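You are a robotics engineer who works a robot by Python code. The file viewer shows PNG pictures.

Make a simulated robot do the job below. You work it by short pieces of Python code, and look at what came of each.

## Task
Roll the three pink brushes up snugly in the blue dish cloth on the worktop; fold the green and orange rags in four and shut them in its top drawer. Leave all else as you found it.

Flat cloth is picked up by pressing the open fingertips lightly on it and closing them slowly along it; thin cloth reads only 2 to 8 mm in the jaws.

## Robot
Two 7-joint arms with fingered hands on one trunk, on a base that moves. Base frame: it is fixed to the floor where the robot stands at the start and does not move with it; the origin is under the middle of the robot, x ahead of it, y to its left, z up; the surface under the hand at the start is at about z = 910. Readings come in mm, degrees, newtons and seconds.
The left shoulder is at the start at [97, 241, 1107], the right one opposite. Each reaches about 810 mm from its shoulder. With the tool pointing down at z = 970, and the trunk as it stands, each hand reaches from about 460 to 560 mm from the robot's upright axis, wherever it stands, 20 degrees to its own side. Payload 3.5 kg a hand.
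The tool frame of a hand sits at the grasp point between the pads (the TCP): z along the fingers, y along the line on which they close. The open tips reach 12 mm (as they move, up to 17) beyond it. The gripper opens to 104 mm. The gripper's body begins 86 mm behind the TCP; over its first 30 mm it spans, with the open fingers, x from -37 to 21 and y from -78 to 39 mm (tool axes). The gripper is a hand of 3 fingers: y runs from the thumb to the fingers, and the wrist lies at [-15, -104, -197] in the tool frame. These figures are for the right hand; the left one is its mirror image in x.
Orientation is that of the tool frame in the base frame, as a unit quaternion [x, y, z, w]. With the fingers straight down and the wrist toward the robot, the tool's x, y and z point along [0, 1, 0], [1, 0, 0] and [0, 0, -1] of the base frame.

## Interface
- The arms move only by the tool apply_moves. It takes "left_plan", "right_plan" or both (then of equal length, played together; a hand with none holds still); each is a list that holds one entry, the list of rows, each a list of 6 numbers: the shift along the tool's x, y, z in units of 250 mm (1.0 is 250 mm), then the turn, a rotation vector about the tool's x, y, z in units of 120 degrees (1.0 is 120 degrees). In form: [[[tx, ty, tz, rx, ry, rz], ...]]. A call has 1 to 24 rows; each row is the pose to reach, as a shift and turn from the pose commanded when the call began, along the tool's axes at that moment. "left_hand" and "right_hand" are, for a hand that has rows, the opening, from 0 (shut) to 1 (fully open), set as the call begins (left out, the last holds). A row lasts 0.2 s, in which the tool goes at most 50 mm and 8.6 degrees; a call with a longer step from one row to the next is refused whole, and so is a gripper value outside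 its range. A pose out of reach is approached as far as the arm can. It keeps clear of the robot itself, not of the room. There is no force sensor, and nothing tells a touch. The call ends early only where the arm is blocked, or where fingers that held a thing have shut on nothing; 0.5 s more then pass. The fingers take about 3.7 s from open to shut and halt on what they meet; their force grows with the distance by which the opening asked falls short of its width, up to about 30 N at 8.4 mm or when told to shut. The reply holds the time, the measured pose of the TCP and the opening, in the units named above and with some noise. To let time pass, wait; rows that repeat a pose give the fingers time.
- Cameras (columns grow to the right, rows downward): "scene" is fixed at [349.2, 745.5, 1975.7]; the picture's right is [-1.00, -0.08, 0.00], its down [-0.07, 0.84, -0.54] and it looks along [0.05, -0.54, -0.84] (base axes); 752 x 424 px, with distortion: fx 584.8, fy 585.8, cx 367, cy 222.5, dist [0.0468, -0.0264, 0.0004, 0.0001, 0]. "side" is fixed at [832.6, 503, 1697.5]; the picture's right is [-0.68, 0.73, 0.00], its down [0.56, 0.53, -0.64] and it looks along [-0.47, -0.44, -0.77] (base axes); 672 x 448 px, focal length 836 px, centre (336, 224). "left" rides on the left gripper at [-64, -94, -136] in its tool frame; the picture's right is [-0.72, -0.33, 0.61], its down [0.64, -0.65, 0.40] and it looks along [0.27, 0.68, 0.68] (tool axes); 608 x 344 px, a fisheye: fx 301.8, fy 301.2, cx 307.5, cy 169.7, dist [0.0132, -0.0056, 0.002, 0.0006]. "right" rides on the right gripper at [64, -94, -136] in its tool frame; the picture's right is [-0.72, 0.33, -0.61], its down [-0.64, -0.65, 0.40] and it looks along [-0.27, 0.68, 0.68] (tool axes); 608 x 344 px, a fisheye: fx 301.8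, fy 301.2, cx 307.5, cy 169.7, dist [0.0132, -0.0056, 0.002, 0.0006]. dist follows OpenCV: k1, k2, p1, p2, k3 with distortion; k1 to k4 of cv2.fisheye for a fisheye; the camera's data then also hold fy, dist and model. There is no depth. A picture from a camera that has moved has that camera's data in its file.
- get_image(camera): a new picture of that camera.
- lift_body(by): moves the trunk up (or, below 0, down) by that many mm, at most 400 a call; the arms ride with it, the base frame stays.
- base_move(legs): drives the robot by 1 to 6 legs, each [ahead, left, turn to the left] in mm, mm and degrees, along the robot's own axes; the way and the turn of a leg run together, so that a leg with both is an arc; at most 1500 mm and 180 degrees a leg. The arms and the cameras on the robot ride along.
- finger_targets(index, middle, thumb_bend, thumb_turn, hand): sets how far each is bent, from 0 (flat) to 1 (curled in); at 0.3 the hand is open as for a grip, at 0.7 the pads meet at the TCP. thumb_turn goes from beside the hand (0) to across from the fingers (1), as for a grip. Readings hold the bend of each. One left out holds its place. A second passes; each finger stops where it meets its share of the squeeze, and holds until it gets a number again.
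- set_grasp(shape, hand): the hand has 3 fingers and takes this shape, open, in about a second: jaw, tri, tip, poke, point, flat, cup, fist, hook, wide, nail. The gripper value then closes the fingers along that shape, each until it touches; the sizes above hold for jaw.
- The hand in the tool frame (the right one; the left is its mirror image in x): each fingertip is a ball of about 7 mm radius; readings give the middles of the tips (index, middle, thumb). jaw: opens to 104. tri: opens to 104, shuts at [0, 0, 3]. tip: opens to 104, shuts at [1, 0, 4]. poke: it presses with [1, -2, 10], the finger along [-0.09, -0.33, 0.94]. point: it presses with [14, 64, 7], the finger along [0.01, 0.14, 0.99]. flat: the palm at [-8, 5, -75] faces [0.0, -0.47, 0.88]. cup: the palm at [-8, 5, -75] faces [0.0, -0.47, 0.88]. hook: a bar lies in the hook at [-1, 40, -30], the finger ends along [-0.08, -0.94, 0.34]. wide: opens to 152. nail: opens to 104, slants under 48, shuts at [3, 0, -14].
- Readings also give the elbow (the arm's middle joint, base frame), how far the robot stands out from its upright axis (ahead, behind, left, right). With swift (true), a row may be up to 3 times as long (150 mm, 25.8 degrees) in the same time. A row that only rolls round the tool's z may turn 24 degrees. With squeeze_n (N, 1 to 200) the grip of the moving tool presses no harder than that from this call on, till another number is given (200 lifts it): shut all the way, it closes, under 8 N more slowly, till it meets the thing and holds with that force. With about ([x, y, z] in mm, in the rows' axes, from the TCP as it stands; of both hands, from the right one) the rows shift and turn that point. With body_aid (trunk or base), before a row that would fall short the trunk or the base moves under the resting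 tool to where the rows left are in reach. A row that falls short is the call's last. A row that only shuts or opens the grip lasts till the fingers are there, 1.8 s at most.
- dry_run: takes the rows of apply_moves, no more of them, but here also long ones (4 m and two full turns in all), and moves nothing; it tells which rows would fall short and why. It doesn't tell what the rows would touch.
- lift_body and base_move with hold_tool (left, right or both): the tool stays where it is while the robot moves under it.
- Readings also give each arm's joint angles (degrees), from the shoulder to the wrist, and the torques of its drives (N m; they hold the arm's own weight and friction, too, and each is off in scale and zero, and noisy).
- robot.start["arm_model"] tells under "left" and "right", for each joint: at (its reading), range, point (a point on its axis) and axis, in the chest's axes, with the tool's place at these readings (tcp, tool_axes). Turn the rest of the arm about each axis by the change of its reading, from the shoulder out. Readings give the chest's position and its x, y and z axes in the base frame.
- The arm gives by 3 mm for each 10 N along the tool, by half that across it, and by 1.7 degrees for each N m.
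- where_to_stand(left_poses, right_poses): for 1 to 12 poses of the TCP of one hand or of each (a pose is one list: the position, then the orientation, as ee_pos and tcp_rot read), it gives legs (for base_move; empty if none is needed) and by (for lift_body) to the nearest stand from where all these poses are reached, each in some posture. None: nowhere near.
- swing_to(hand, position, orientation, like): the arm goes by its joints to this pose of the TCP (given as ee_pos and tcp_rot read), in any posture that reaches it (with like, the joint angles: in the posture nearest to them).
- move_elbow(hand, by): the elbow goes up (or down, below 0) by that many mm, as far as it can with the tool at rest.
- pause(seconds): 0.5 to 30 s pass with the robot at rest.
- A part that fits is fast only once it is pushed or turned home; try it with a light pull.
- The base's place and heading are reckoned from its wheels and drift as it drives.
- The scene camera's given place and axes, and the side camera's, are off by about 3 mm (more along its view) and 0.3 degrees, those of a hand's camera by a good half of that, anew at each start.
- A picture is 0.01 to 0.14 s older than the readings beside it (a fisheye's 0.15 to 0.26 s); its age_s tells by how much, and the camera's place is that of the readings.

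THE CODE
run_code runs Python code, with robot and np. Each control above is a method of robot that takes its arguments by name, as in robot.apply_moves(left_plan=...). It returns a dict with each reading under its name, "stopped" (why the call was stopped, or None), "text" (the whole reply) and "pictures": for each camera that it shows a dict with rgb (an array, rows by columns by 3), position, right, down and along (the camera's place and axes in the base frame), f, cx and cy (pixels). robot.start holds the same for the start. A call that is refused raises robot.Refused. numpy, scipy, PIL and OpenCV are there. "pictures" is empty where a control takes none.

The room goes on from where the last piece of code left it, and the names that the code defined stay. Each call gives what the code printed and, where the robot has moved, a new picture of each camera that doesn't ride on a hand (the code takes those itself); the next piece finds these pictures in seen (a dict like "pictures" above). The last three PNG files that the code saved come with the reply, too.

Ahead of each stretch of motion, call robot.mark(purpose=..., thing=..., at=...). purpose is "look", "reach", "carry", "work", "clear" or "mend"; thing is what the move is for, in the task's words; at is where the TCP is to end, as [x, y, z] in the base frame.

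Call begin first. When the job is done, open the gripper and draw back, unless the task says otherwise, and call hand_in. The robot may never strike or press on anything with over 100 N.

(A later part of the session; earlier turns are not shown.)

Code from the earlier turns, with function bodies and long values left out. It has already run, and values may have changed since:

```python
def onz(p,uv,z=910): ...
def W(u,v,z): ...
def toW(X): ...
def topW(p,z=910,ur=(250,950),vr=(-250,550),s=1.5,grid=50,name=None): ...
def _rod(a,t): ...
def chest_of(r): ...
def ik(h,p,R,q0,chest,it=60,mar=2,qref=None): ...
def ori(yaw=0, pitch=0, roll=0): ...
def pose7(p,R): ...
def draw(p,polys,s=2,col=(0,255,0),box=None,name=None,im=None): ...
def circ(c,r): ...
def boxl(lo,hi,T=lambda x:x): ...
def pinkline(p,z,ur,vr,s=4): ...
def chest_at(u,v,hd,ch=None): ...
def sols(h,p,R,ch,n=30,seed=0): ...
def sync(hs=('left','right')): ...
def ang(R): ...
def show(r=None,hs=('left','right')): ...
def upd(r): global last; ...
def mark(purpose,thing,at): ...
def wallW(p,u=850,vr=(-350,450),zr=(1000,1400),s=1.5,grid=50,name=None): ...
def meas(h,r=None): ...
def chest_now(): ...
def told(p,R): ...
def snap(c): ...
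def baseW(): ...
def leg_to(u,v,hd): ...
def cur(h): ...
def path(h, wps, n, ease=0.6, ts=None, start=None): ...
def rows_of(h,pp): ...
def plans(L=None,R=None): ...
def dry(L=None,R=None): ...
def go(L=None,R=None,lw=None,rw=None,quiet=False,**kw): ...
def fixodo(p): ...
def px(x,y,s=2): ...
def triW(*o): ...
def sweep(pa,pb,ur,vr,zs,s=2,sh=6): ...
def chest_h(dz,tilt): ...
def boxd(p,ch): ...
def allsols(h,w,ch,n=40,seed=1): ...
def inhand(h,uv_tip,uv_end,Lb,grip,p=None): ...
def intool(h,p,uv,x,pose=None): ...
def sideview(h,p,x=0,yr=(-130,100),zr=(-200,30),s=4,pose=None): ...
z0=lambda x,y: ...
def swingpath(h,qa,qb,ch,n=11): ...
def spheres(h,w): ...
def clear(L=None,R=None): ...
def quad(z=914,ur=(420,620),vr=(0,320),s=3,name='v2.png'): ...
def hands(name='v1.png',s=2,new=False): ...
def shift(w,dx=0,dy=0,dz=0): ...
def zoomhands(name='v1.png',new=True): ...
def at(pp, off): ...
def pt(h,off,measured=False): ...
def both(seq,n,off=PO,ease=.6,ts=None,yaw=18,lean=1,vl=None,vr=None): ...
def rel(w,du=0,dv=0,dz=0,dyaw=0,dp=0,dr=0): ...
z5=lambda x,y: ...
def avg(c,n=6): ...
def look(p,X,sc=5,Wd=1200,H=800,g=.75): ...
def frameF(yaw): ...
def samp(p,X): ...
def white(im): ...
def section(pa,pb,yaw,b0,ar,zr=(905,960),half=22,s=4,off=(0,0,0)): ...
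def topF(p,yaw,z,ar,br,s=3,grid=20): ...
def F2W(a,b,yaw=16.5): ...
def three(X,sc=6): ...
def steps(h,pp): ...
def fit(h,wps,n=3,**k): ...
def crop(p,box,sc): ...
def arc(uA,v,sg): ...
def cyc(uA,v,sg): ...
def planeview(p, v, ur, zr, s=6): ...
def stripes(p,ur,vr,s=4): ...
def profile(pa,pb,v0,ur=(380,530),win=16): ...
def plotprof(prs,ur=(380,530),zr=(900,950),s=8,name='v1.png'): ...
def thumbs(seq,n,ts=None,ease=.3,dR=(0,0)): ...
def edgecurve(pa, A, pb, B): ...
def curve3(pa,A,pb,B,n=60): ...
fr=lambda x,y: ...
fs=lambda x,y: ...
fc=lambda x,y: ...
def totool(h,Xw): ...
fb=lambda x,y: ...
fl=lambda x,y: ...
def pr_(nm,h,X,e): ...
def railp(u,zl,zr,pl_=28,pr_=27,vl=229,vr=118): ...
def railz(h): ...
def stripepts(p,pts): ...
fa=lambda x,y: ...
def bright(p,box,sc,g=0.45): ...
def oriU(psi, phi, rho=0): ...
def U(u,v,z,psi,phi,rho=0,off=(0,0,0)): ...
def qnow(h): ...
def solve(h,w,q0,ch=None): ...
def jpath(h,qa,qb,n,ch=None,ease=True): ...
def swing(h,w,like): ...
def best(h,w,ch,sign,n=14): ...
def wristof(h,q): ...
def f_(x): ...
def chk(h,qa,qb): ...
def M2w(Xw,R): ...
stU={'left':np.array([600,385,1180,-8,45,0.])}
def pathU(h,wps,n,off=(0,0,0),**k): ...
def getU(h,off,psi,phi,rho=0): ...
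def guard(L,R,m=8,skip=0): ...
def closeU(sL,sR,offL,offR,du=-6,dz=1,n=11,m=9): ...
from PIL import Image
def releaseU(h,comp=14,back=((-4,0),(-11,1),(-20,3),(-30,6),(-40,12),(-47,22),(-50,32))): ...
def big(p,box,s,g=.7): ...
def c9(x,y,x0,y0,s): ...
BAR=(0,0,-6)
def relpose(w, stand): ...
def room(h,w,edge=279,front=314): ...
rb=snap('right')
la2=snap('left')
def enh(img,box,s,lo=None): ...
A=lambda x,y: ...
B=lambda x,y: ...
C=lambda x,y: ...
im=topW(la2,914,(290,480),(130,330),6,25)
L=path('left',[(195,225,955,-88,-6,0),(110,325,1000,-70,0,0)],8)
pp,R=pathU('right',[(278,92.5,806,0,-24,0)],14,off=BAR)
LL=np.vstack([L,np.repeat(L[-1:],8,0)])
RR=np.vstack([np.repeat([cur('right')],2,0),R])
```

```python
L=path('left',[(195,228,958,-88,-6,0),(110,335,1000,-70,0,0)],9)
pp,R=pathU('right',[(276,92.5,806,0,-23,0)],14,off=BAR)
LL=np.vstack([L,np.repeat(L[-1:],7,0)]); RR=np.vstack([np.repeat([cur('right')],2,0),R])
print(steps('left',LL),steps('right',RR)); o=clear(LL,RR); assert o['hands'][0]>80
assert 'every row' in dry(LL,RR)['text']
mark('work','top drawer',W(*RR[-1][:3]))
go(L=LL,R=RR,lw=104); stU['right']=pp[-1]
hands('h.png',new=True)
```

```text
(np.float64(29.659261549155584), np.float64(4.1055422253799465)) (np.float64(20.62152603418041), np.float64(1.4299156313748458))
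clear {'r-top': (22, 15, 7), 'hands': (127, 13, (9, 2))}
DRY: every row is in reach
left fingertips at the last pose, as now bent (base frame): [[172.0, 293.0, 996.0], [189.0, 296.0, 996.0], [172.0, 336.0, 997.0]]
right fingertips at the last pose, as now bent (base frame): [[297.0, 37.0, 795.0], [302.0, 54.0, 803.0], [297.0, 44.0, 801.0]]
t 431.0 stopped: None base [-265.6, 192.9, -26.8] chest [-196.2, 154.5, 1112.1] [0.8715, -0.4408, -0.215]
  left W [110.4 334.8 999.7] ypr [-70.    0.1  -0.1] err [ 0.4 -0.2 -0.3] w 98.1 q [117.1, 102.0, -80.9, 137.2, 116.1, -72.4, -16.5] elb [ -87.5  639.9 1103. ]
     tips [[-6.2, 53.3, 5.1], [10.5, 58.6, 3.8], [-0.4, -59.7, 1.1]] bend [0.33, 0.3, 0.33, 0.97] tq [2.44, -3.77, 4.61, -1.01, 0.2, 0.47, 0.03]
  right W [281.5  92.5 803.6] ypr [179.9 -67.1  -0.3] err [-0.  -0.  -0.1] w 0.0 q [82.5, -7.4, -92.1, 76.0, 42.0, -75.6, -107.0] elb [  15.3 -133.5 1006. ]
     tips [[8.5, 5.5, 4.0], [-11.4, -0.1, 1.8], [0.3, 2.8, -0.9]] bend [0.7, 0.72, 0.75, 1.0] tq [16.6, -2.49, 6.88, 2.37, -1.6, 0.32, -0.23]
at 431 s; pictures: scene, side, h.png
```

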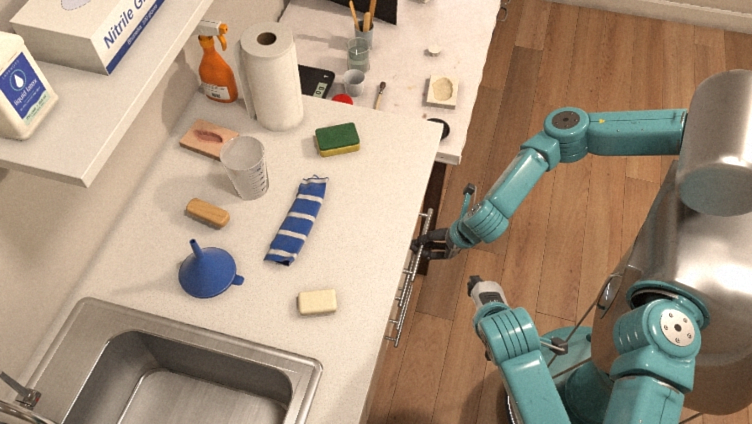

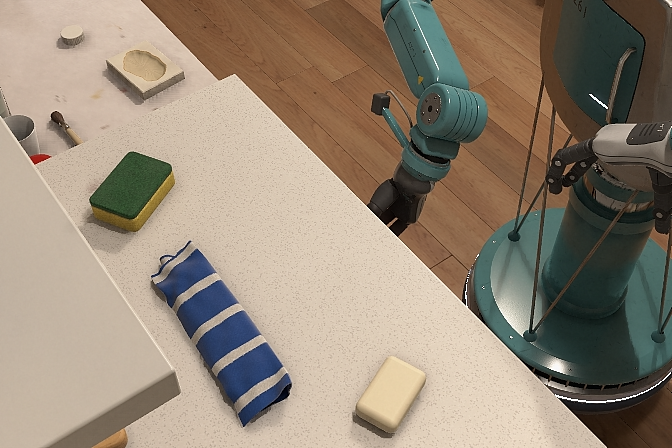

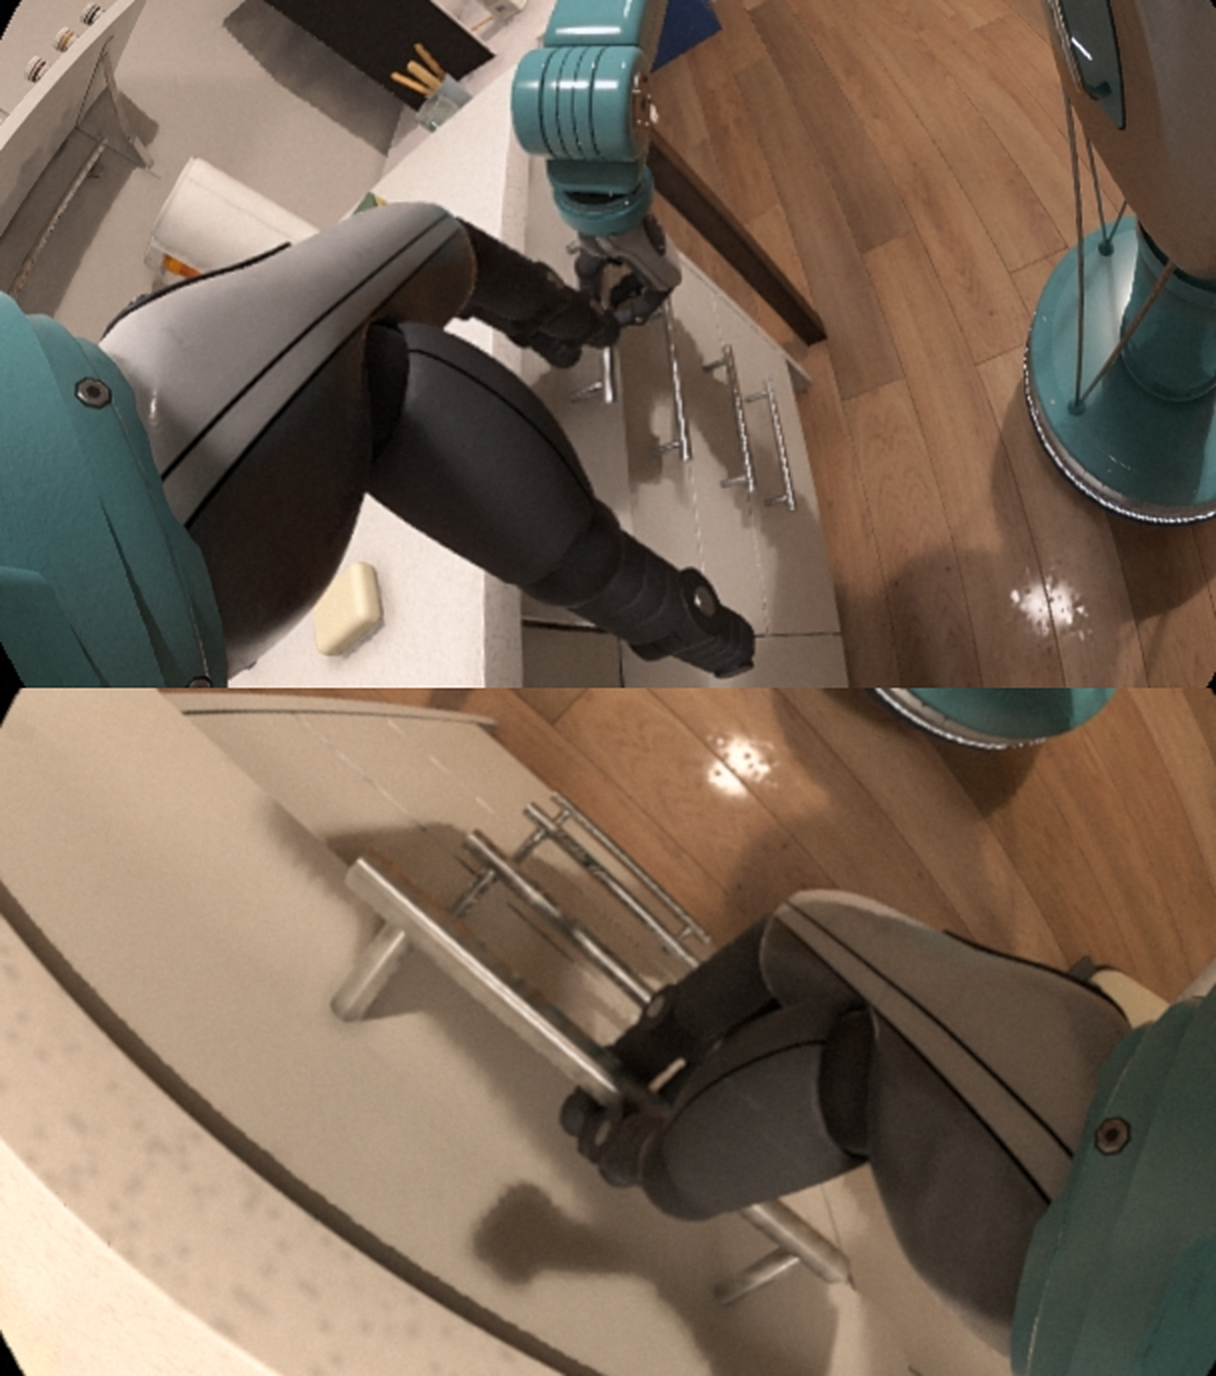

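```python
rn=avg('right',6); ln=avg('left',6)
i1=topW(rn,806.5,(240,330),(-30,110),6,10); i2=topW(rb,806.5,(240,330),(-30,110),6,10)
Image.fromarray(np.vstack([i1,i2])).save('a.png')
Image.fromarray(big(ln,(250,90,420,280),6)).save('b.png')
```

```text
at 431 s; pictures: a.png, b.png
```

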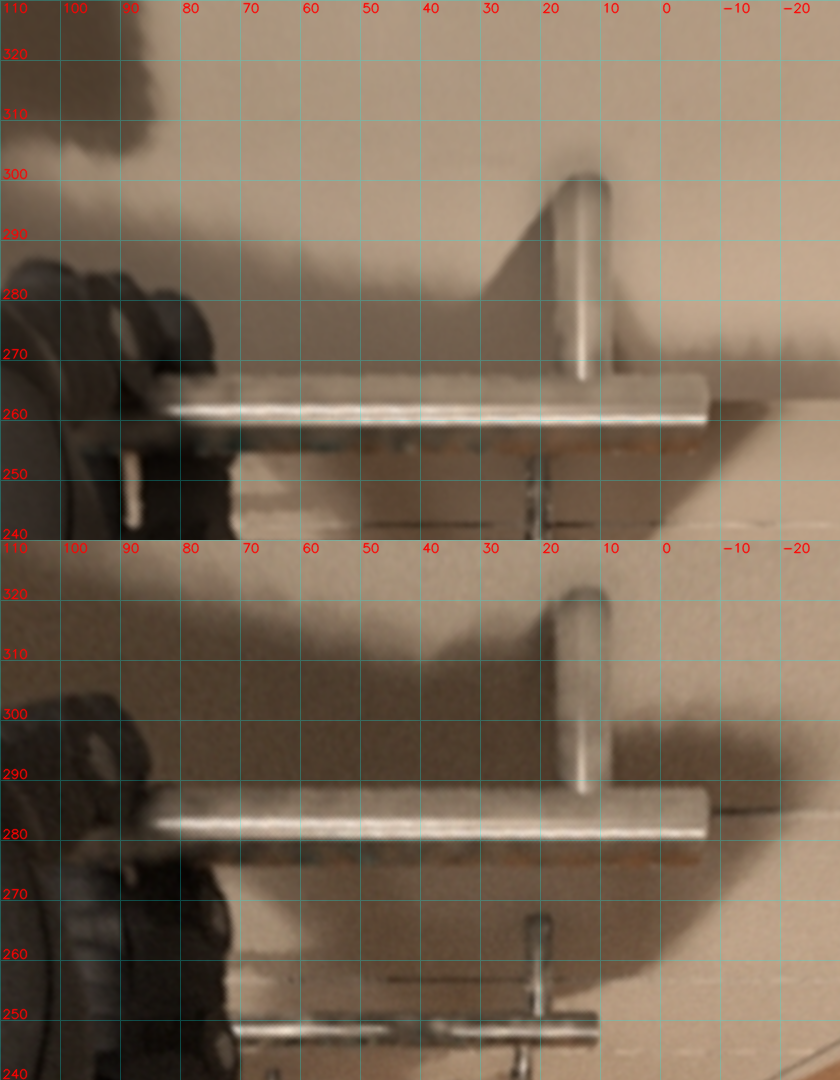

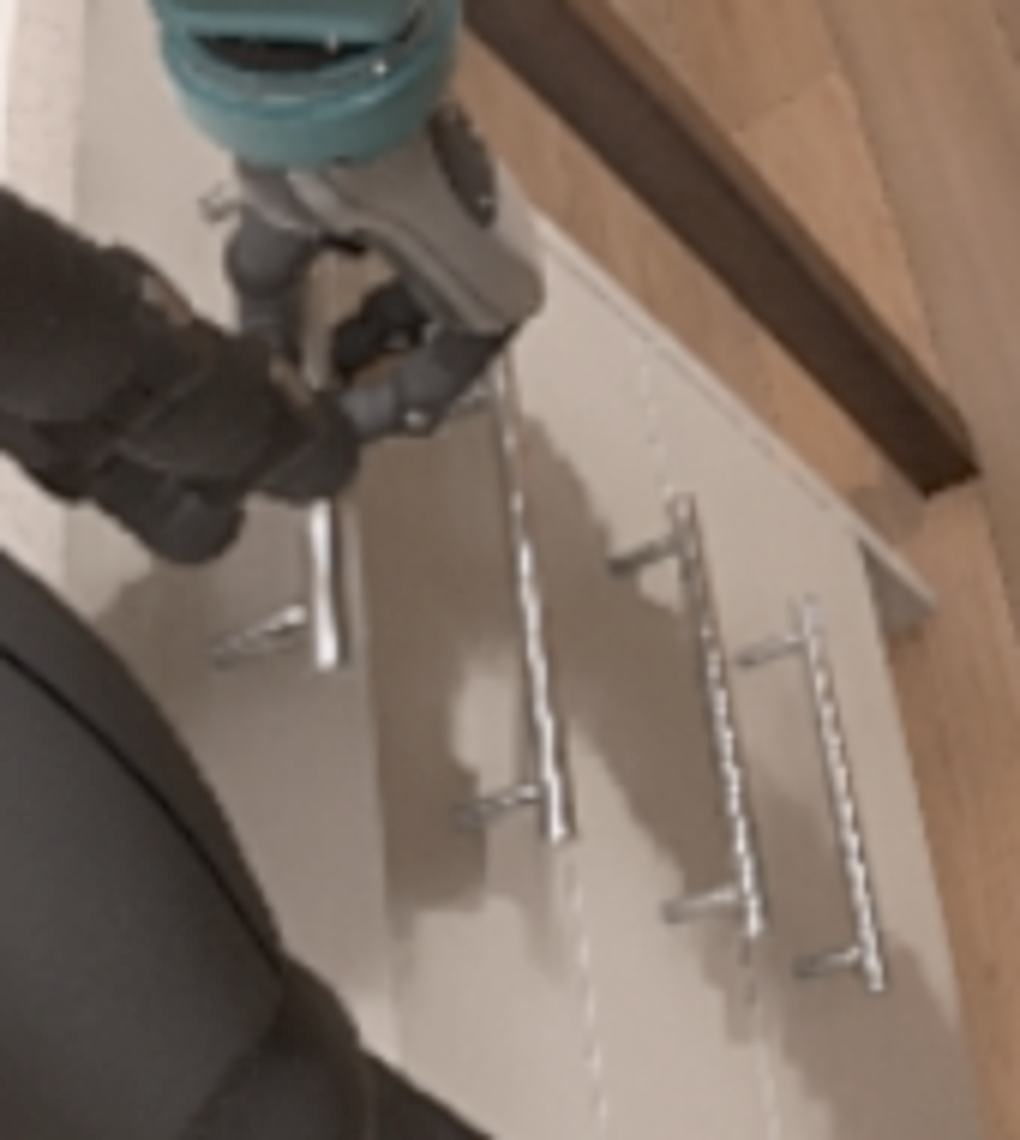

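```python
pp,R=pathU('right',[(298.3,92.5,806,0,-22,0)],4,off=BAR)
print(pp[:,0]); assert 'every row' in dry(None,R)['text']
mark('work','top drawer',W(*R[-1][:3]))
go(R=R); stU['right']=pp[-1]
rn=avg('right',6); ln=avg('left',6)
i1=topW(rn,806.5,(240,330),(-30,110),6,10)
Image.fromarray(np.vstack([i1,i2])).save('a.png')
Image.fromarray(big(ln,(250,90,420,280),6)).save('b.png'); hands('h.png')
```

```text
[280.2 287.1 294.1 298.3]
DRY: every row is in reach
right fingertips at the last pose, as now bent (base frame): [[320.0, 33.0, 796.0], [323.0, 50.0, 803.0], [318.0, 40.0, 801.0]]
t 432.1 stopped: None base [-265.8, 192.9, -26.8] chest [-196.6, 154.4, 1112.2] [0.8714, -0.441, -0.2148]
  right W [302.8  92.6 803.6] ypr [179.3 -68.1  -0.5] err [-1.   0.1 -0.2] w 0.0 q [82.7, -9.6, -91.7, 69.5, 42.0, -72.4, -109.7] elb [  16.2 -122.1 1008. ]
     tips [[8.5, 5.5, 4.0], [-11.4, -0.1, 1.8], [0.3, 2.8, -0.9]] bend [0.7, 0.72, 0.76, 1.0] tq [17.06, -3.2, 7.04, 2.54, -1.61, 0.68, -0.25]
at 432 s; pictures: scene, side, a.png, b.png, h.png
```

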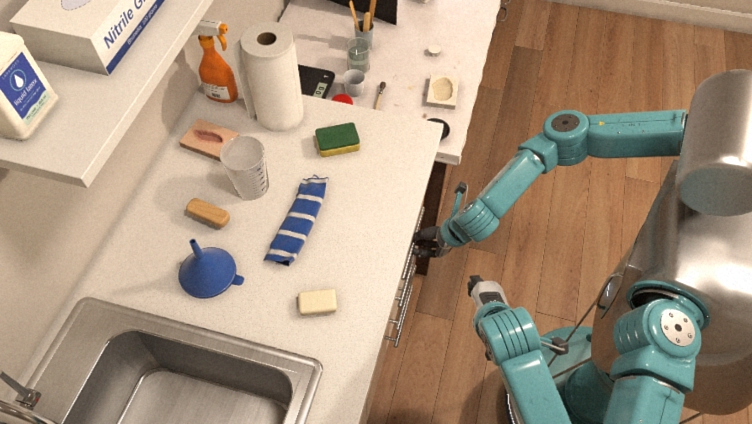

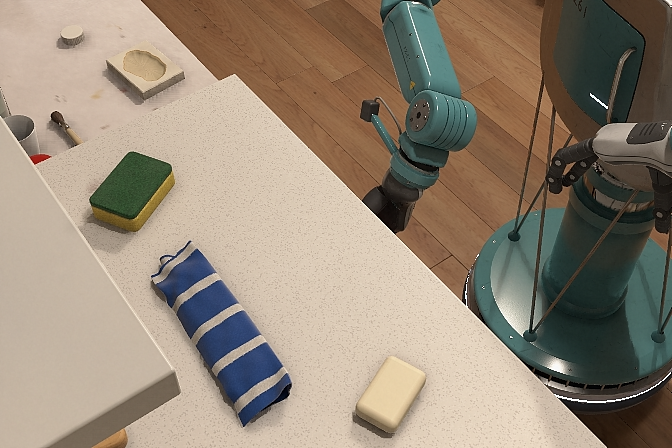

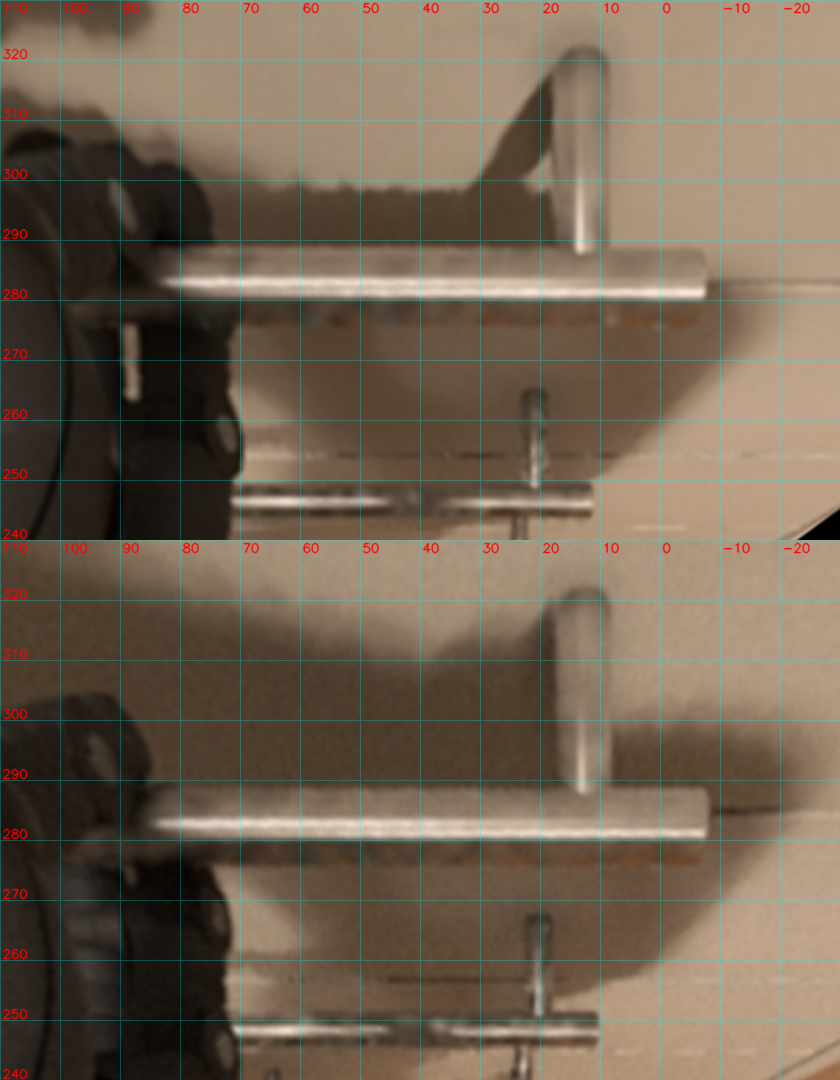

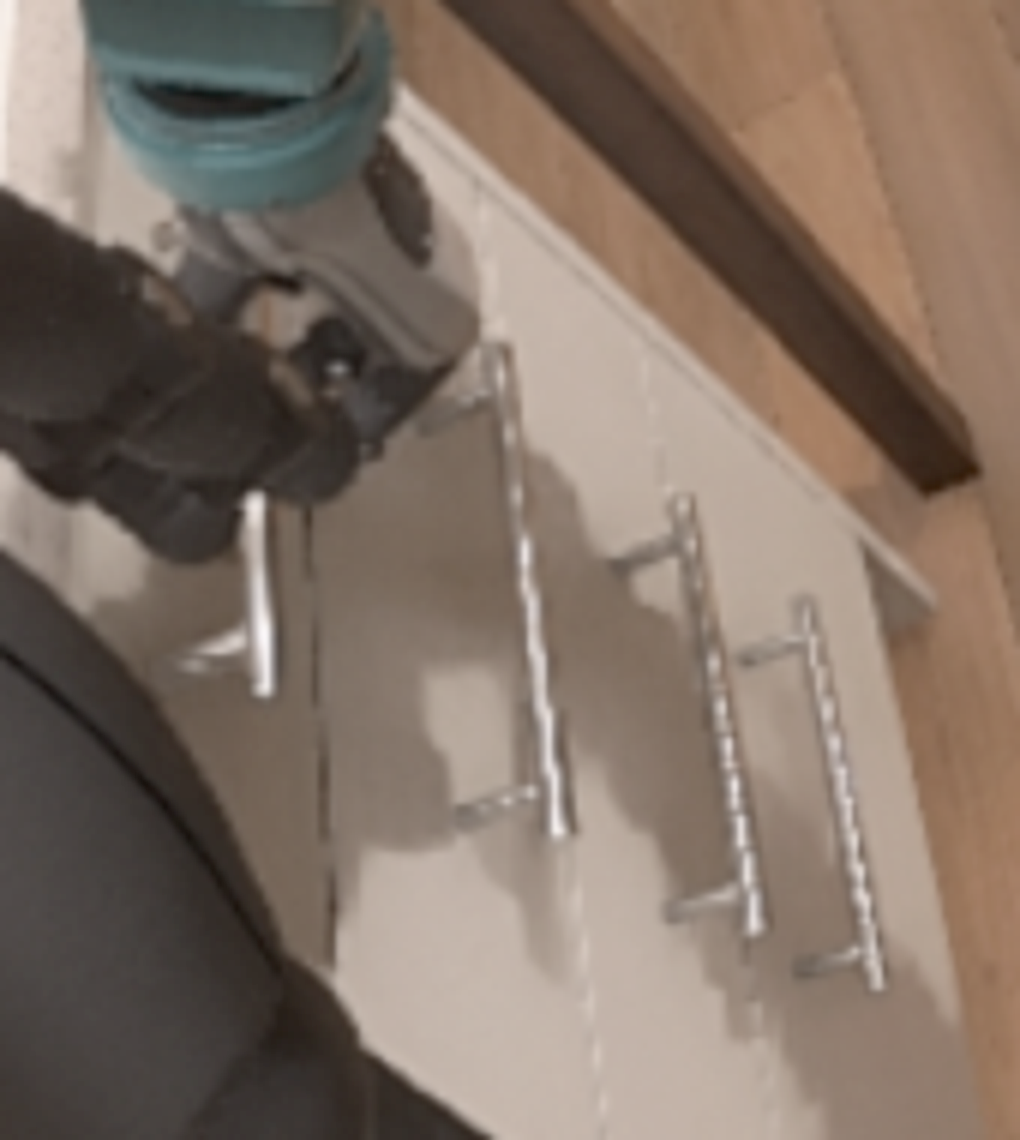

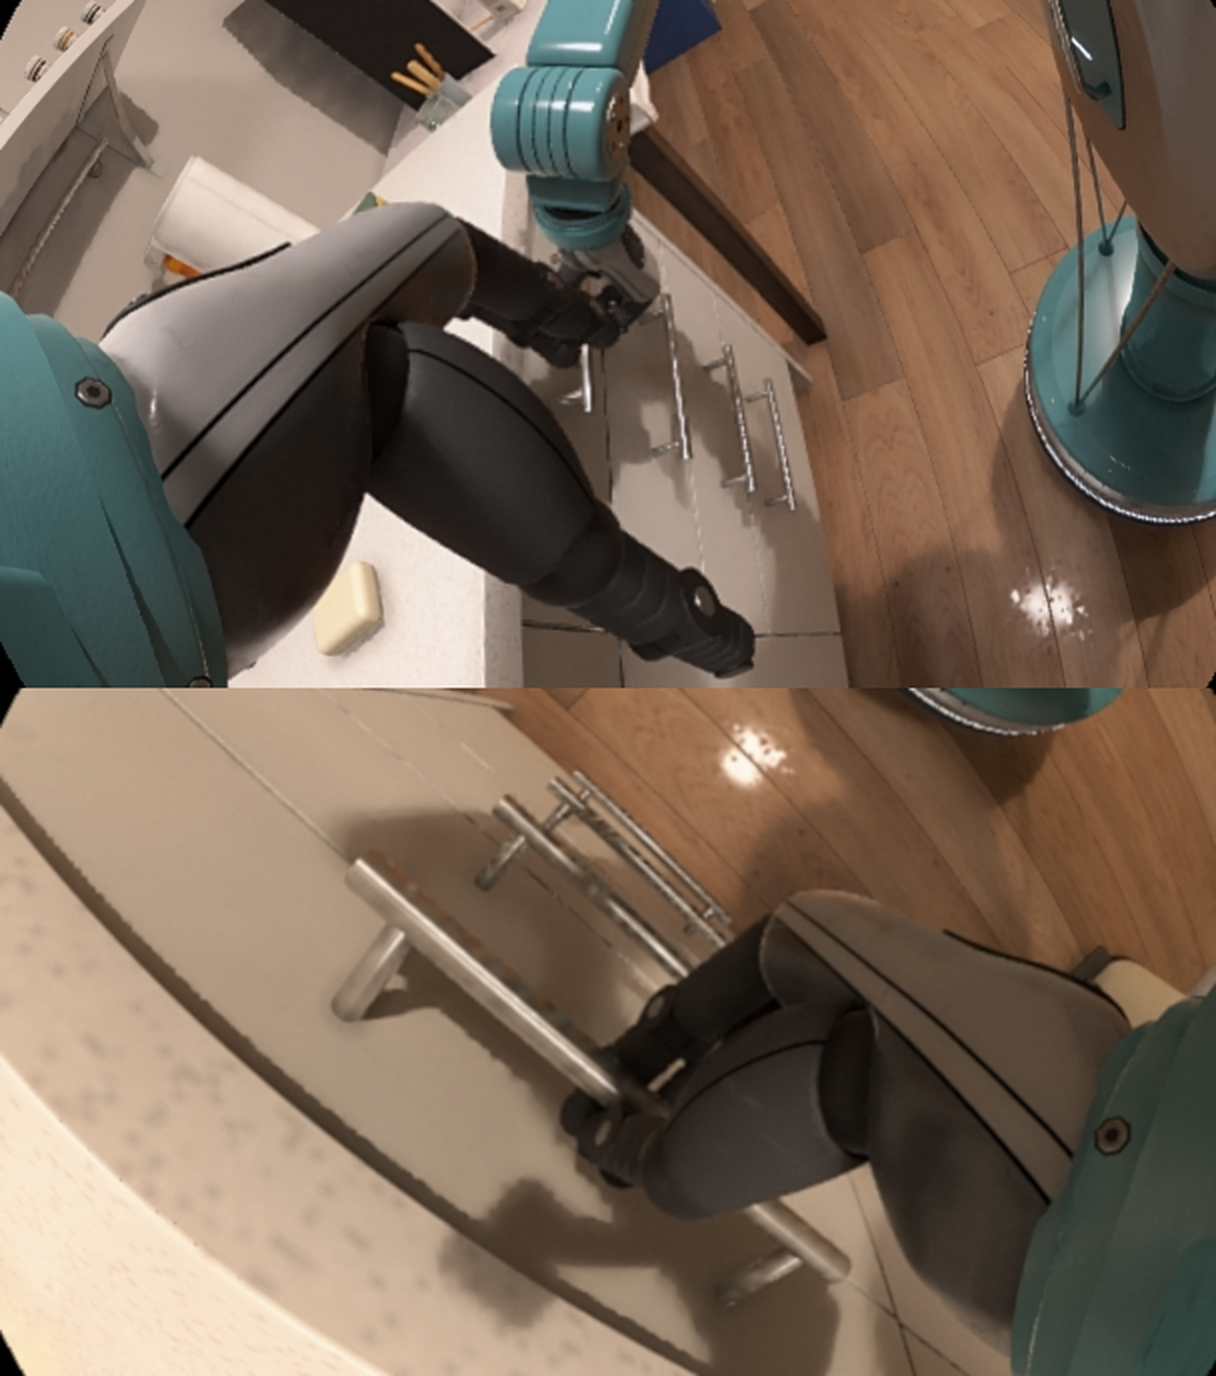

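```python
w0=cur('right')
back=[0.5,1.3,2.6,4.5,7,10,15,23,35,52,73,96,117,134,145,150]
dy=[0,.3,1,2,3,4,4.5,5,5,5,5,5,5,5,5,5]
R=np.array([shift(w0,dy=y,dz=-b_) for b_,y in zip(back,dy)])
print(np.round(R[-1],1),steps('right',R)); o=clear(None,R); assert o['hands'][0]>60
assert 'every row' in dry(None,R)['text']
mark('clear','top drawer',W(*R[-1][:3]))
go(R=R,rw=104); show()
rn=avg('right',6); ln=avg('left',6)
i1=topW(rn,806.5,(240,330),(-30,110),6,10)
Image.fromarray(np.vstack([i1,i2])).save('a.png'); hands('h.png')
```

```text
[162.9  92.5 855.3 180.  -68.    0. ] (np.float64(23.000000000000043), np.float64(0.0))
clear {'r-top': (1, 0, 7), 'hands': (126, 9, (9, 2))}
DRY: every row is in reach
right fingertips at the last pose, as now bent (base frame): [[181.0, 59.0, 848.0], [185.0, 77.0, 854.0], [179.0, 67.0, 853.0]]
t 438.3 stopped: None base [-265.6, 192.9, -26.8] chest [-196.4, 154.6, 1112.2] [0.8715, -0.4409, -0.2148]
  right W [163.2  92.1 854.7] ypr [-179.9  -67.9    0.2] err [ 0.3 -0.4 -0.6] w 98.7 q [83.6, -1.5, -91.7, 109.0, 40.7, -96.3, -89.1] elb [  14.2 -165.3 1010. ]
     tips [[5.9, 58.9, 3.3], [-11.7, 59.2, 3.8], [0.2, -60.2, 1.6]] bend [0.31, 0.3, 0.15, 0.98] tq [10.81, -1.23, 5.46, 2.88, -0.42, 0.01, -0.03]
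t 438.3 stopped: None base [-265.6, 192.9, -26.8] chest [-196.4, 154.6, 1112.2] [0.8715, -0.4409, -0.2148]
  left W [110.1 334.9 999.9] ypr [-70.    0.1  -0.1] err [ 0.1 -0.1 -0.1] w 98.1 q [117.1, 102.0, -80.9, 137.2, 116.1, -72.4, -16.5] elb [ -87.5  639.9 1103. ]
     tips [[-6.2, 53.3, 5.1], [10.5, 58.6, 3.8], [-0.4, -59.7, 1.1]] bend [0.33, 0.3, 0.33, 0.97] tq [2.28, -3.64, 4.6, -0.91, 0.18, 0.47, 0.02]
  right W [163.2  92.1 854.7] ypr [-179.9  -67.9    0.2] err [ 0.3 -0.4 -0.6] w 98.7 q [83.6, -1.5, -91.7, 109.0, 40.7, -96.3, -89.1] elb [  14.2 -165.3 1010. ]
     tips [[5.9, 58.9, 3.3], [-11.7, 59.2, 3.8], [0.2, -60.2, 1.6]] bend [0.31, 0.3, 0.15, 0.98] tq [10.81, -1.23, 5.46, 2.88, -0.42, 0.01, -0.03]
at 438 s; pictures: scene, side, a.png, h.png
```

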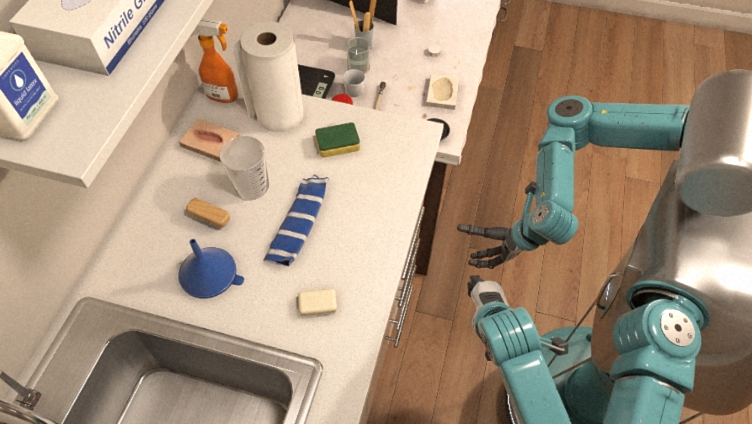

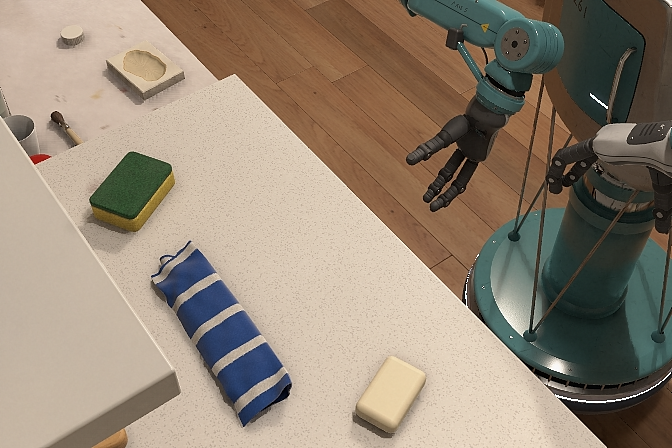

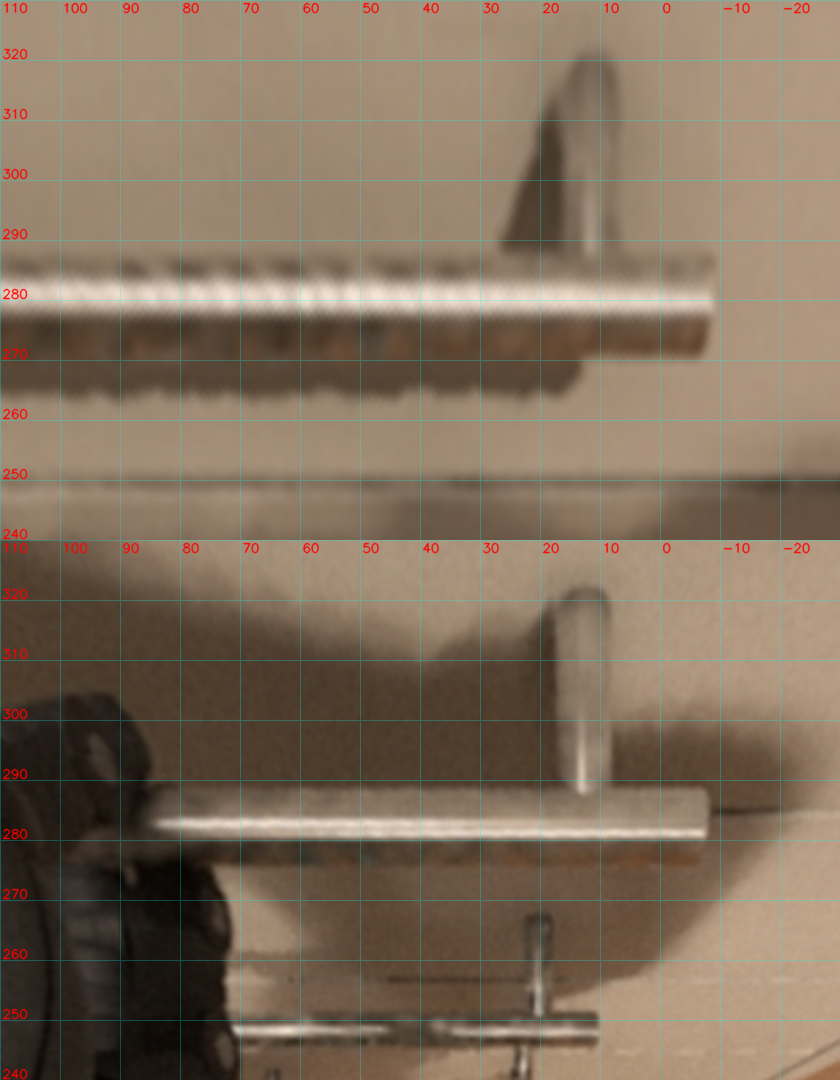

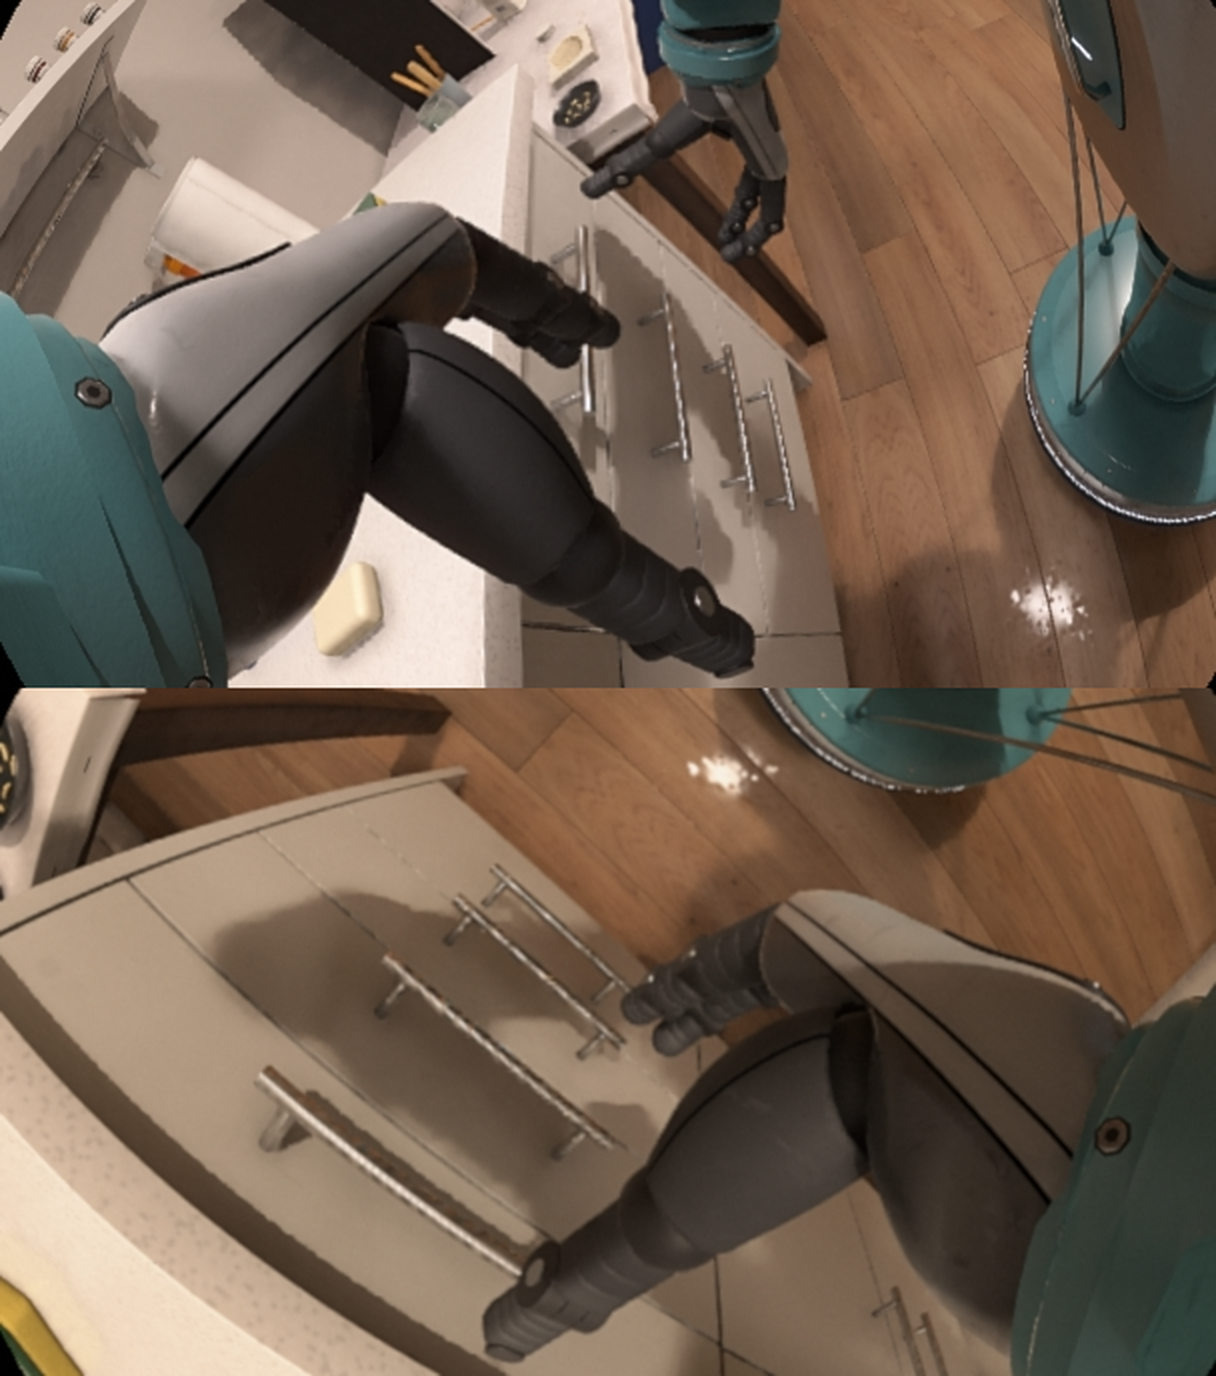

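```python
sc_=avg('scene',8); sd_=avg('side',8)
S=robot.start['pictures']
Image.fromarray(np.vstack([S['scene']['rgb'],sc_['rgb']])).resize((1354,1526),Image.LANCZOS).save('a.png')
Image.fromarray(np.hstack([big(sd_,(135,225,315,440),4,1),big(sc_,(250,165,340,273),8,1)[:860]])).save('b.png')
Image.fromarray(np.hstack([big(ln,(250,90,420,280),4),big(S['scene'],(370,180,440,370),4),big(sc_,(370,180,440,370),4)])).save('c.png')
for n,p_,z in (('now',ln,806.5),): print(toW(onz(p_,(250+262/6,90+693/6),z)))
```

```text
[284.5 187.6 806.5]
at 438 s; pictures: a.png, b.png, c.png
```

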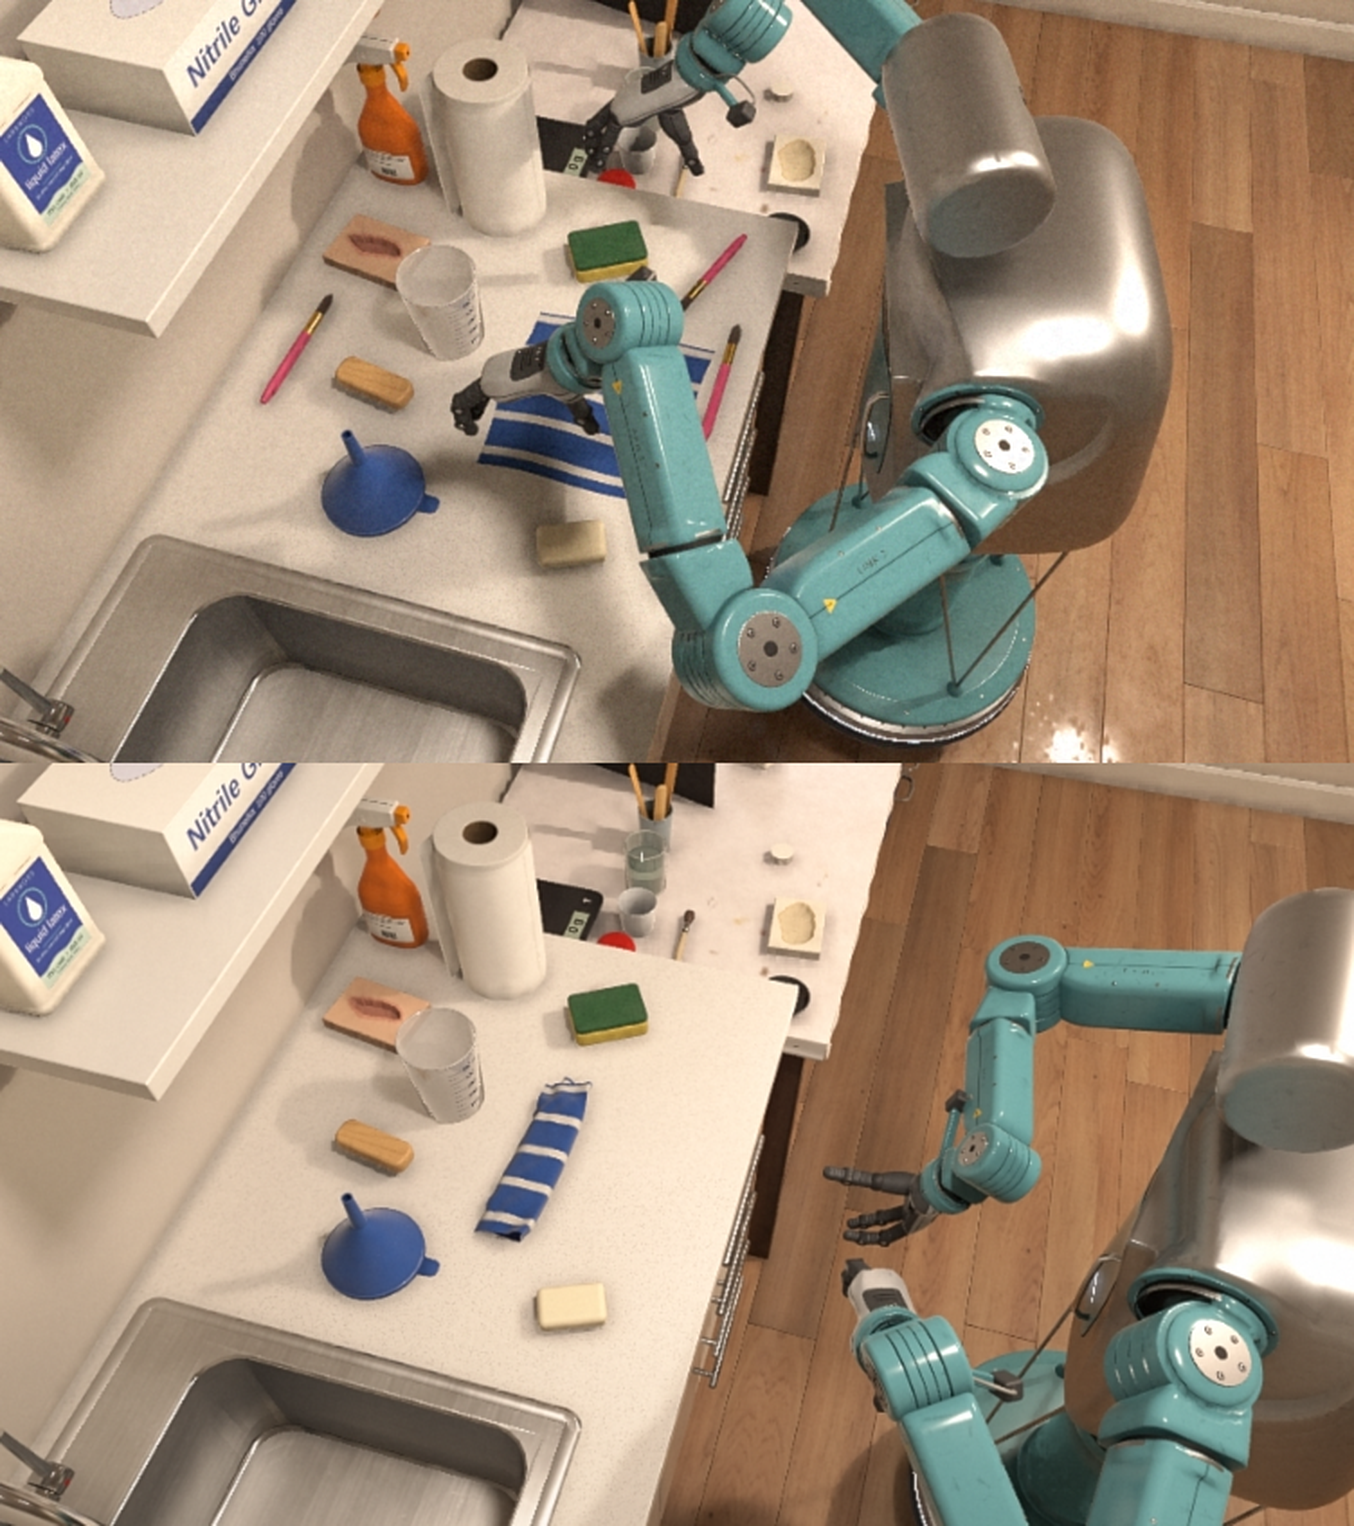

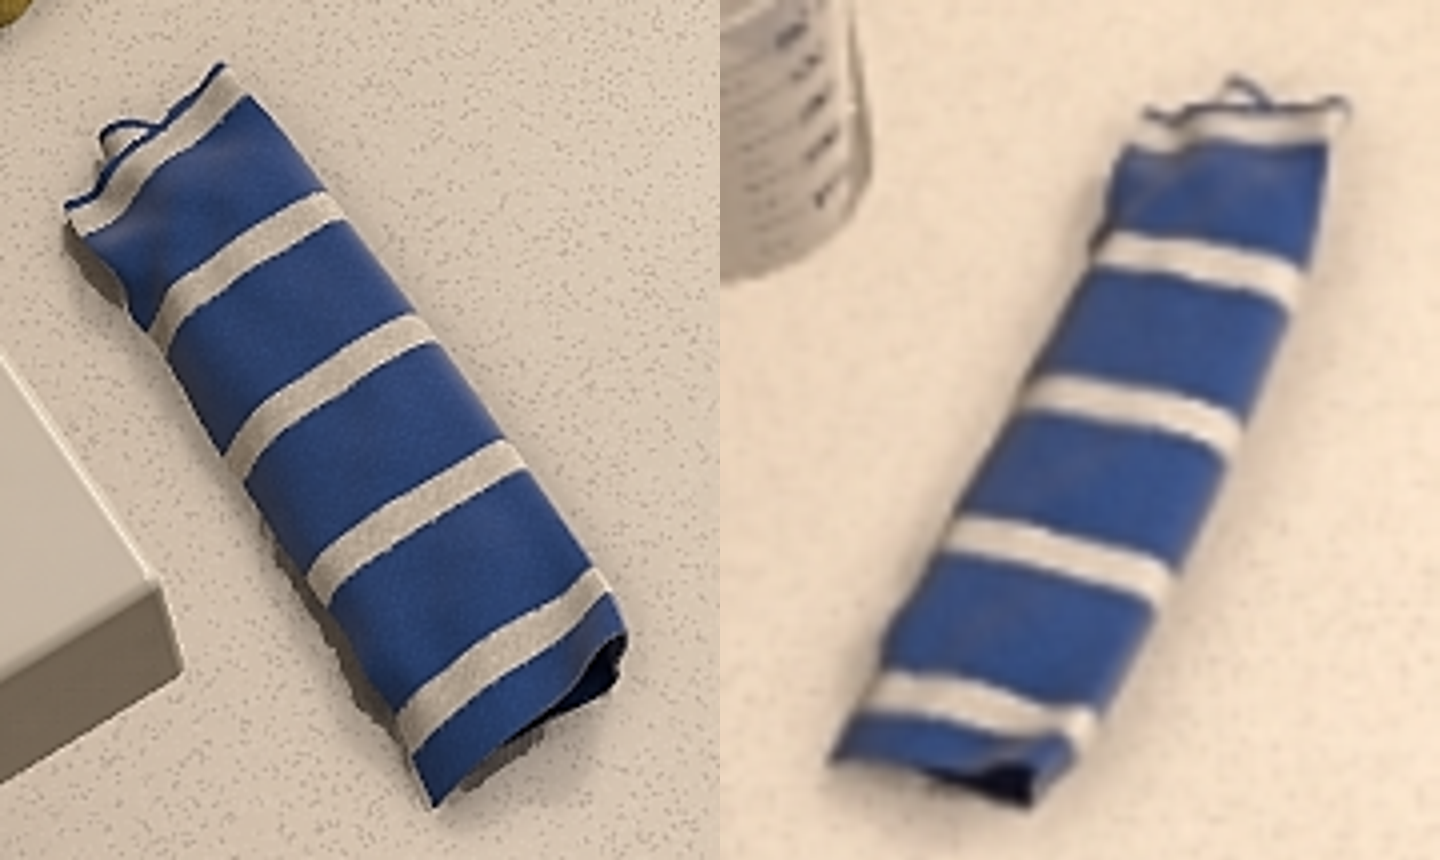

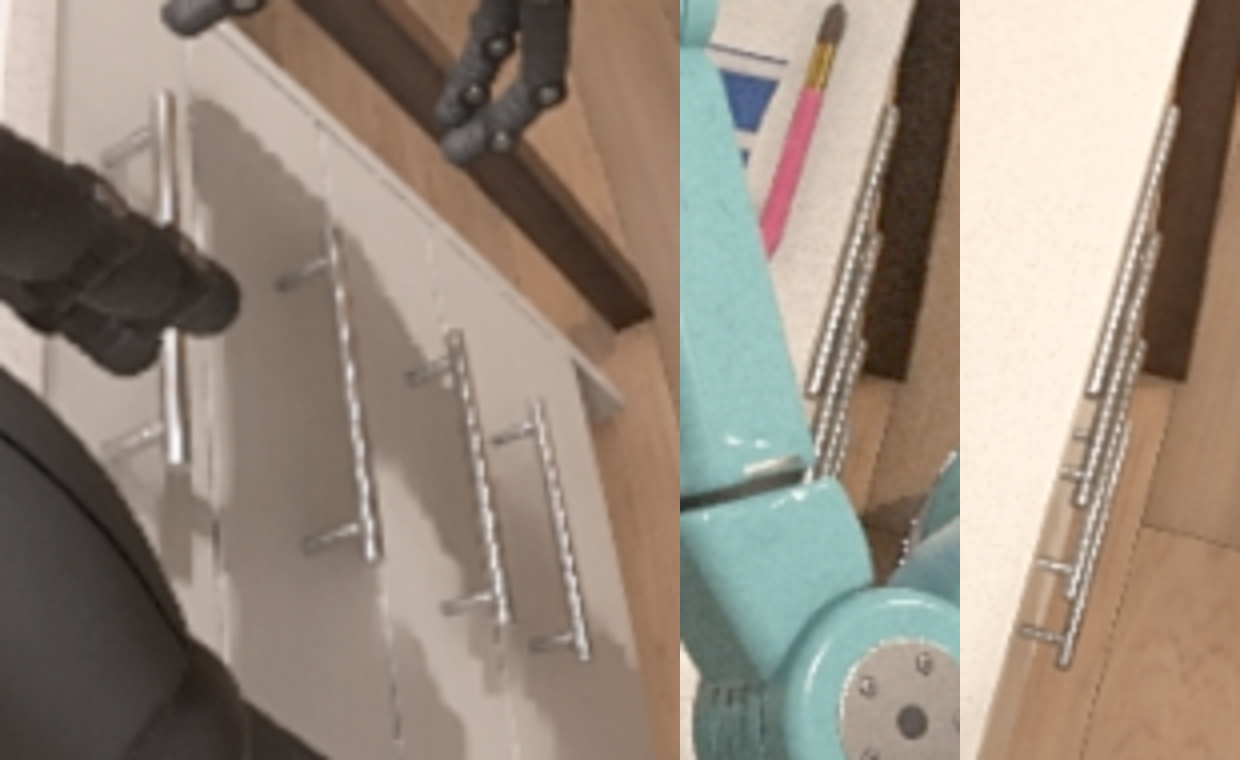

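Request:
hand_in()

```text
Handed in.
```

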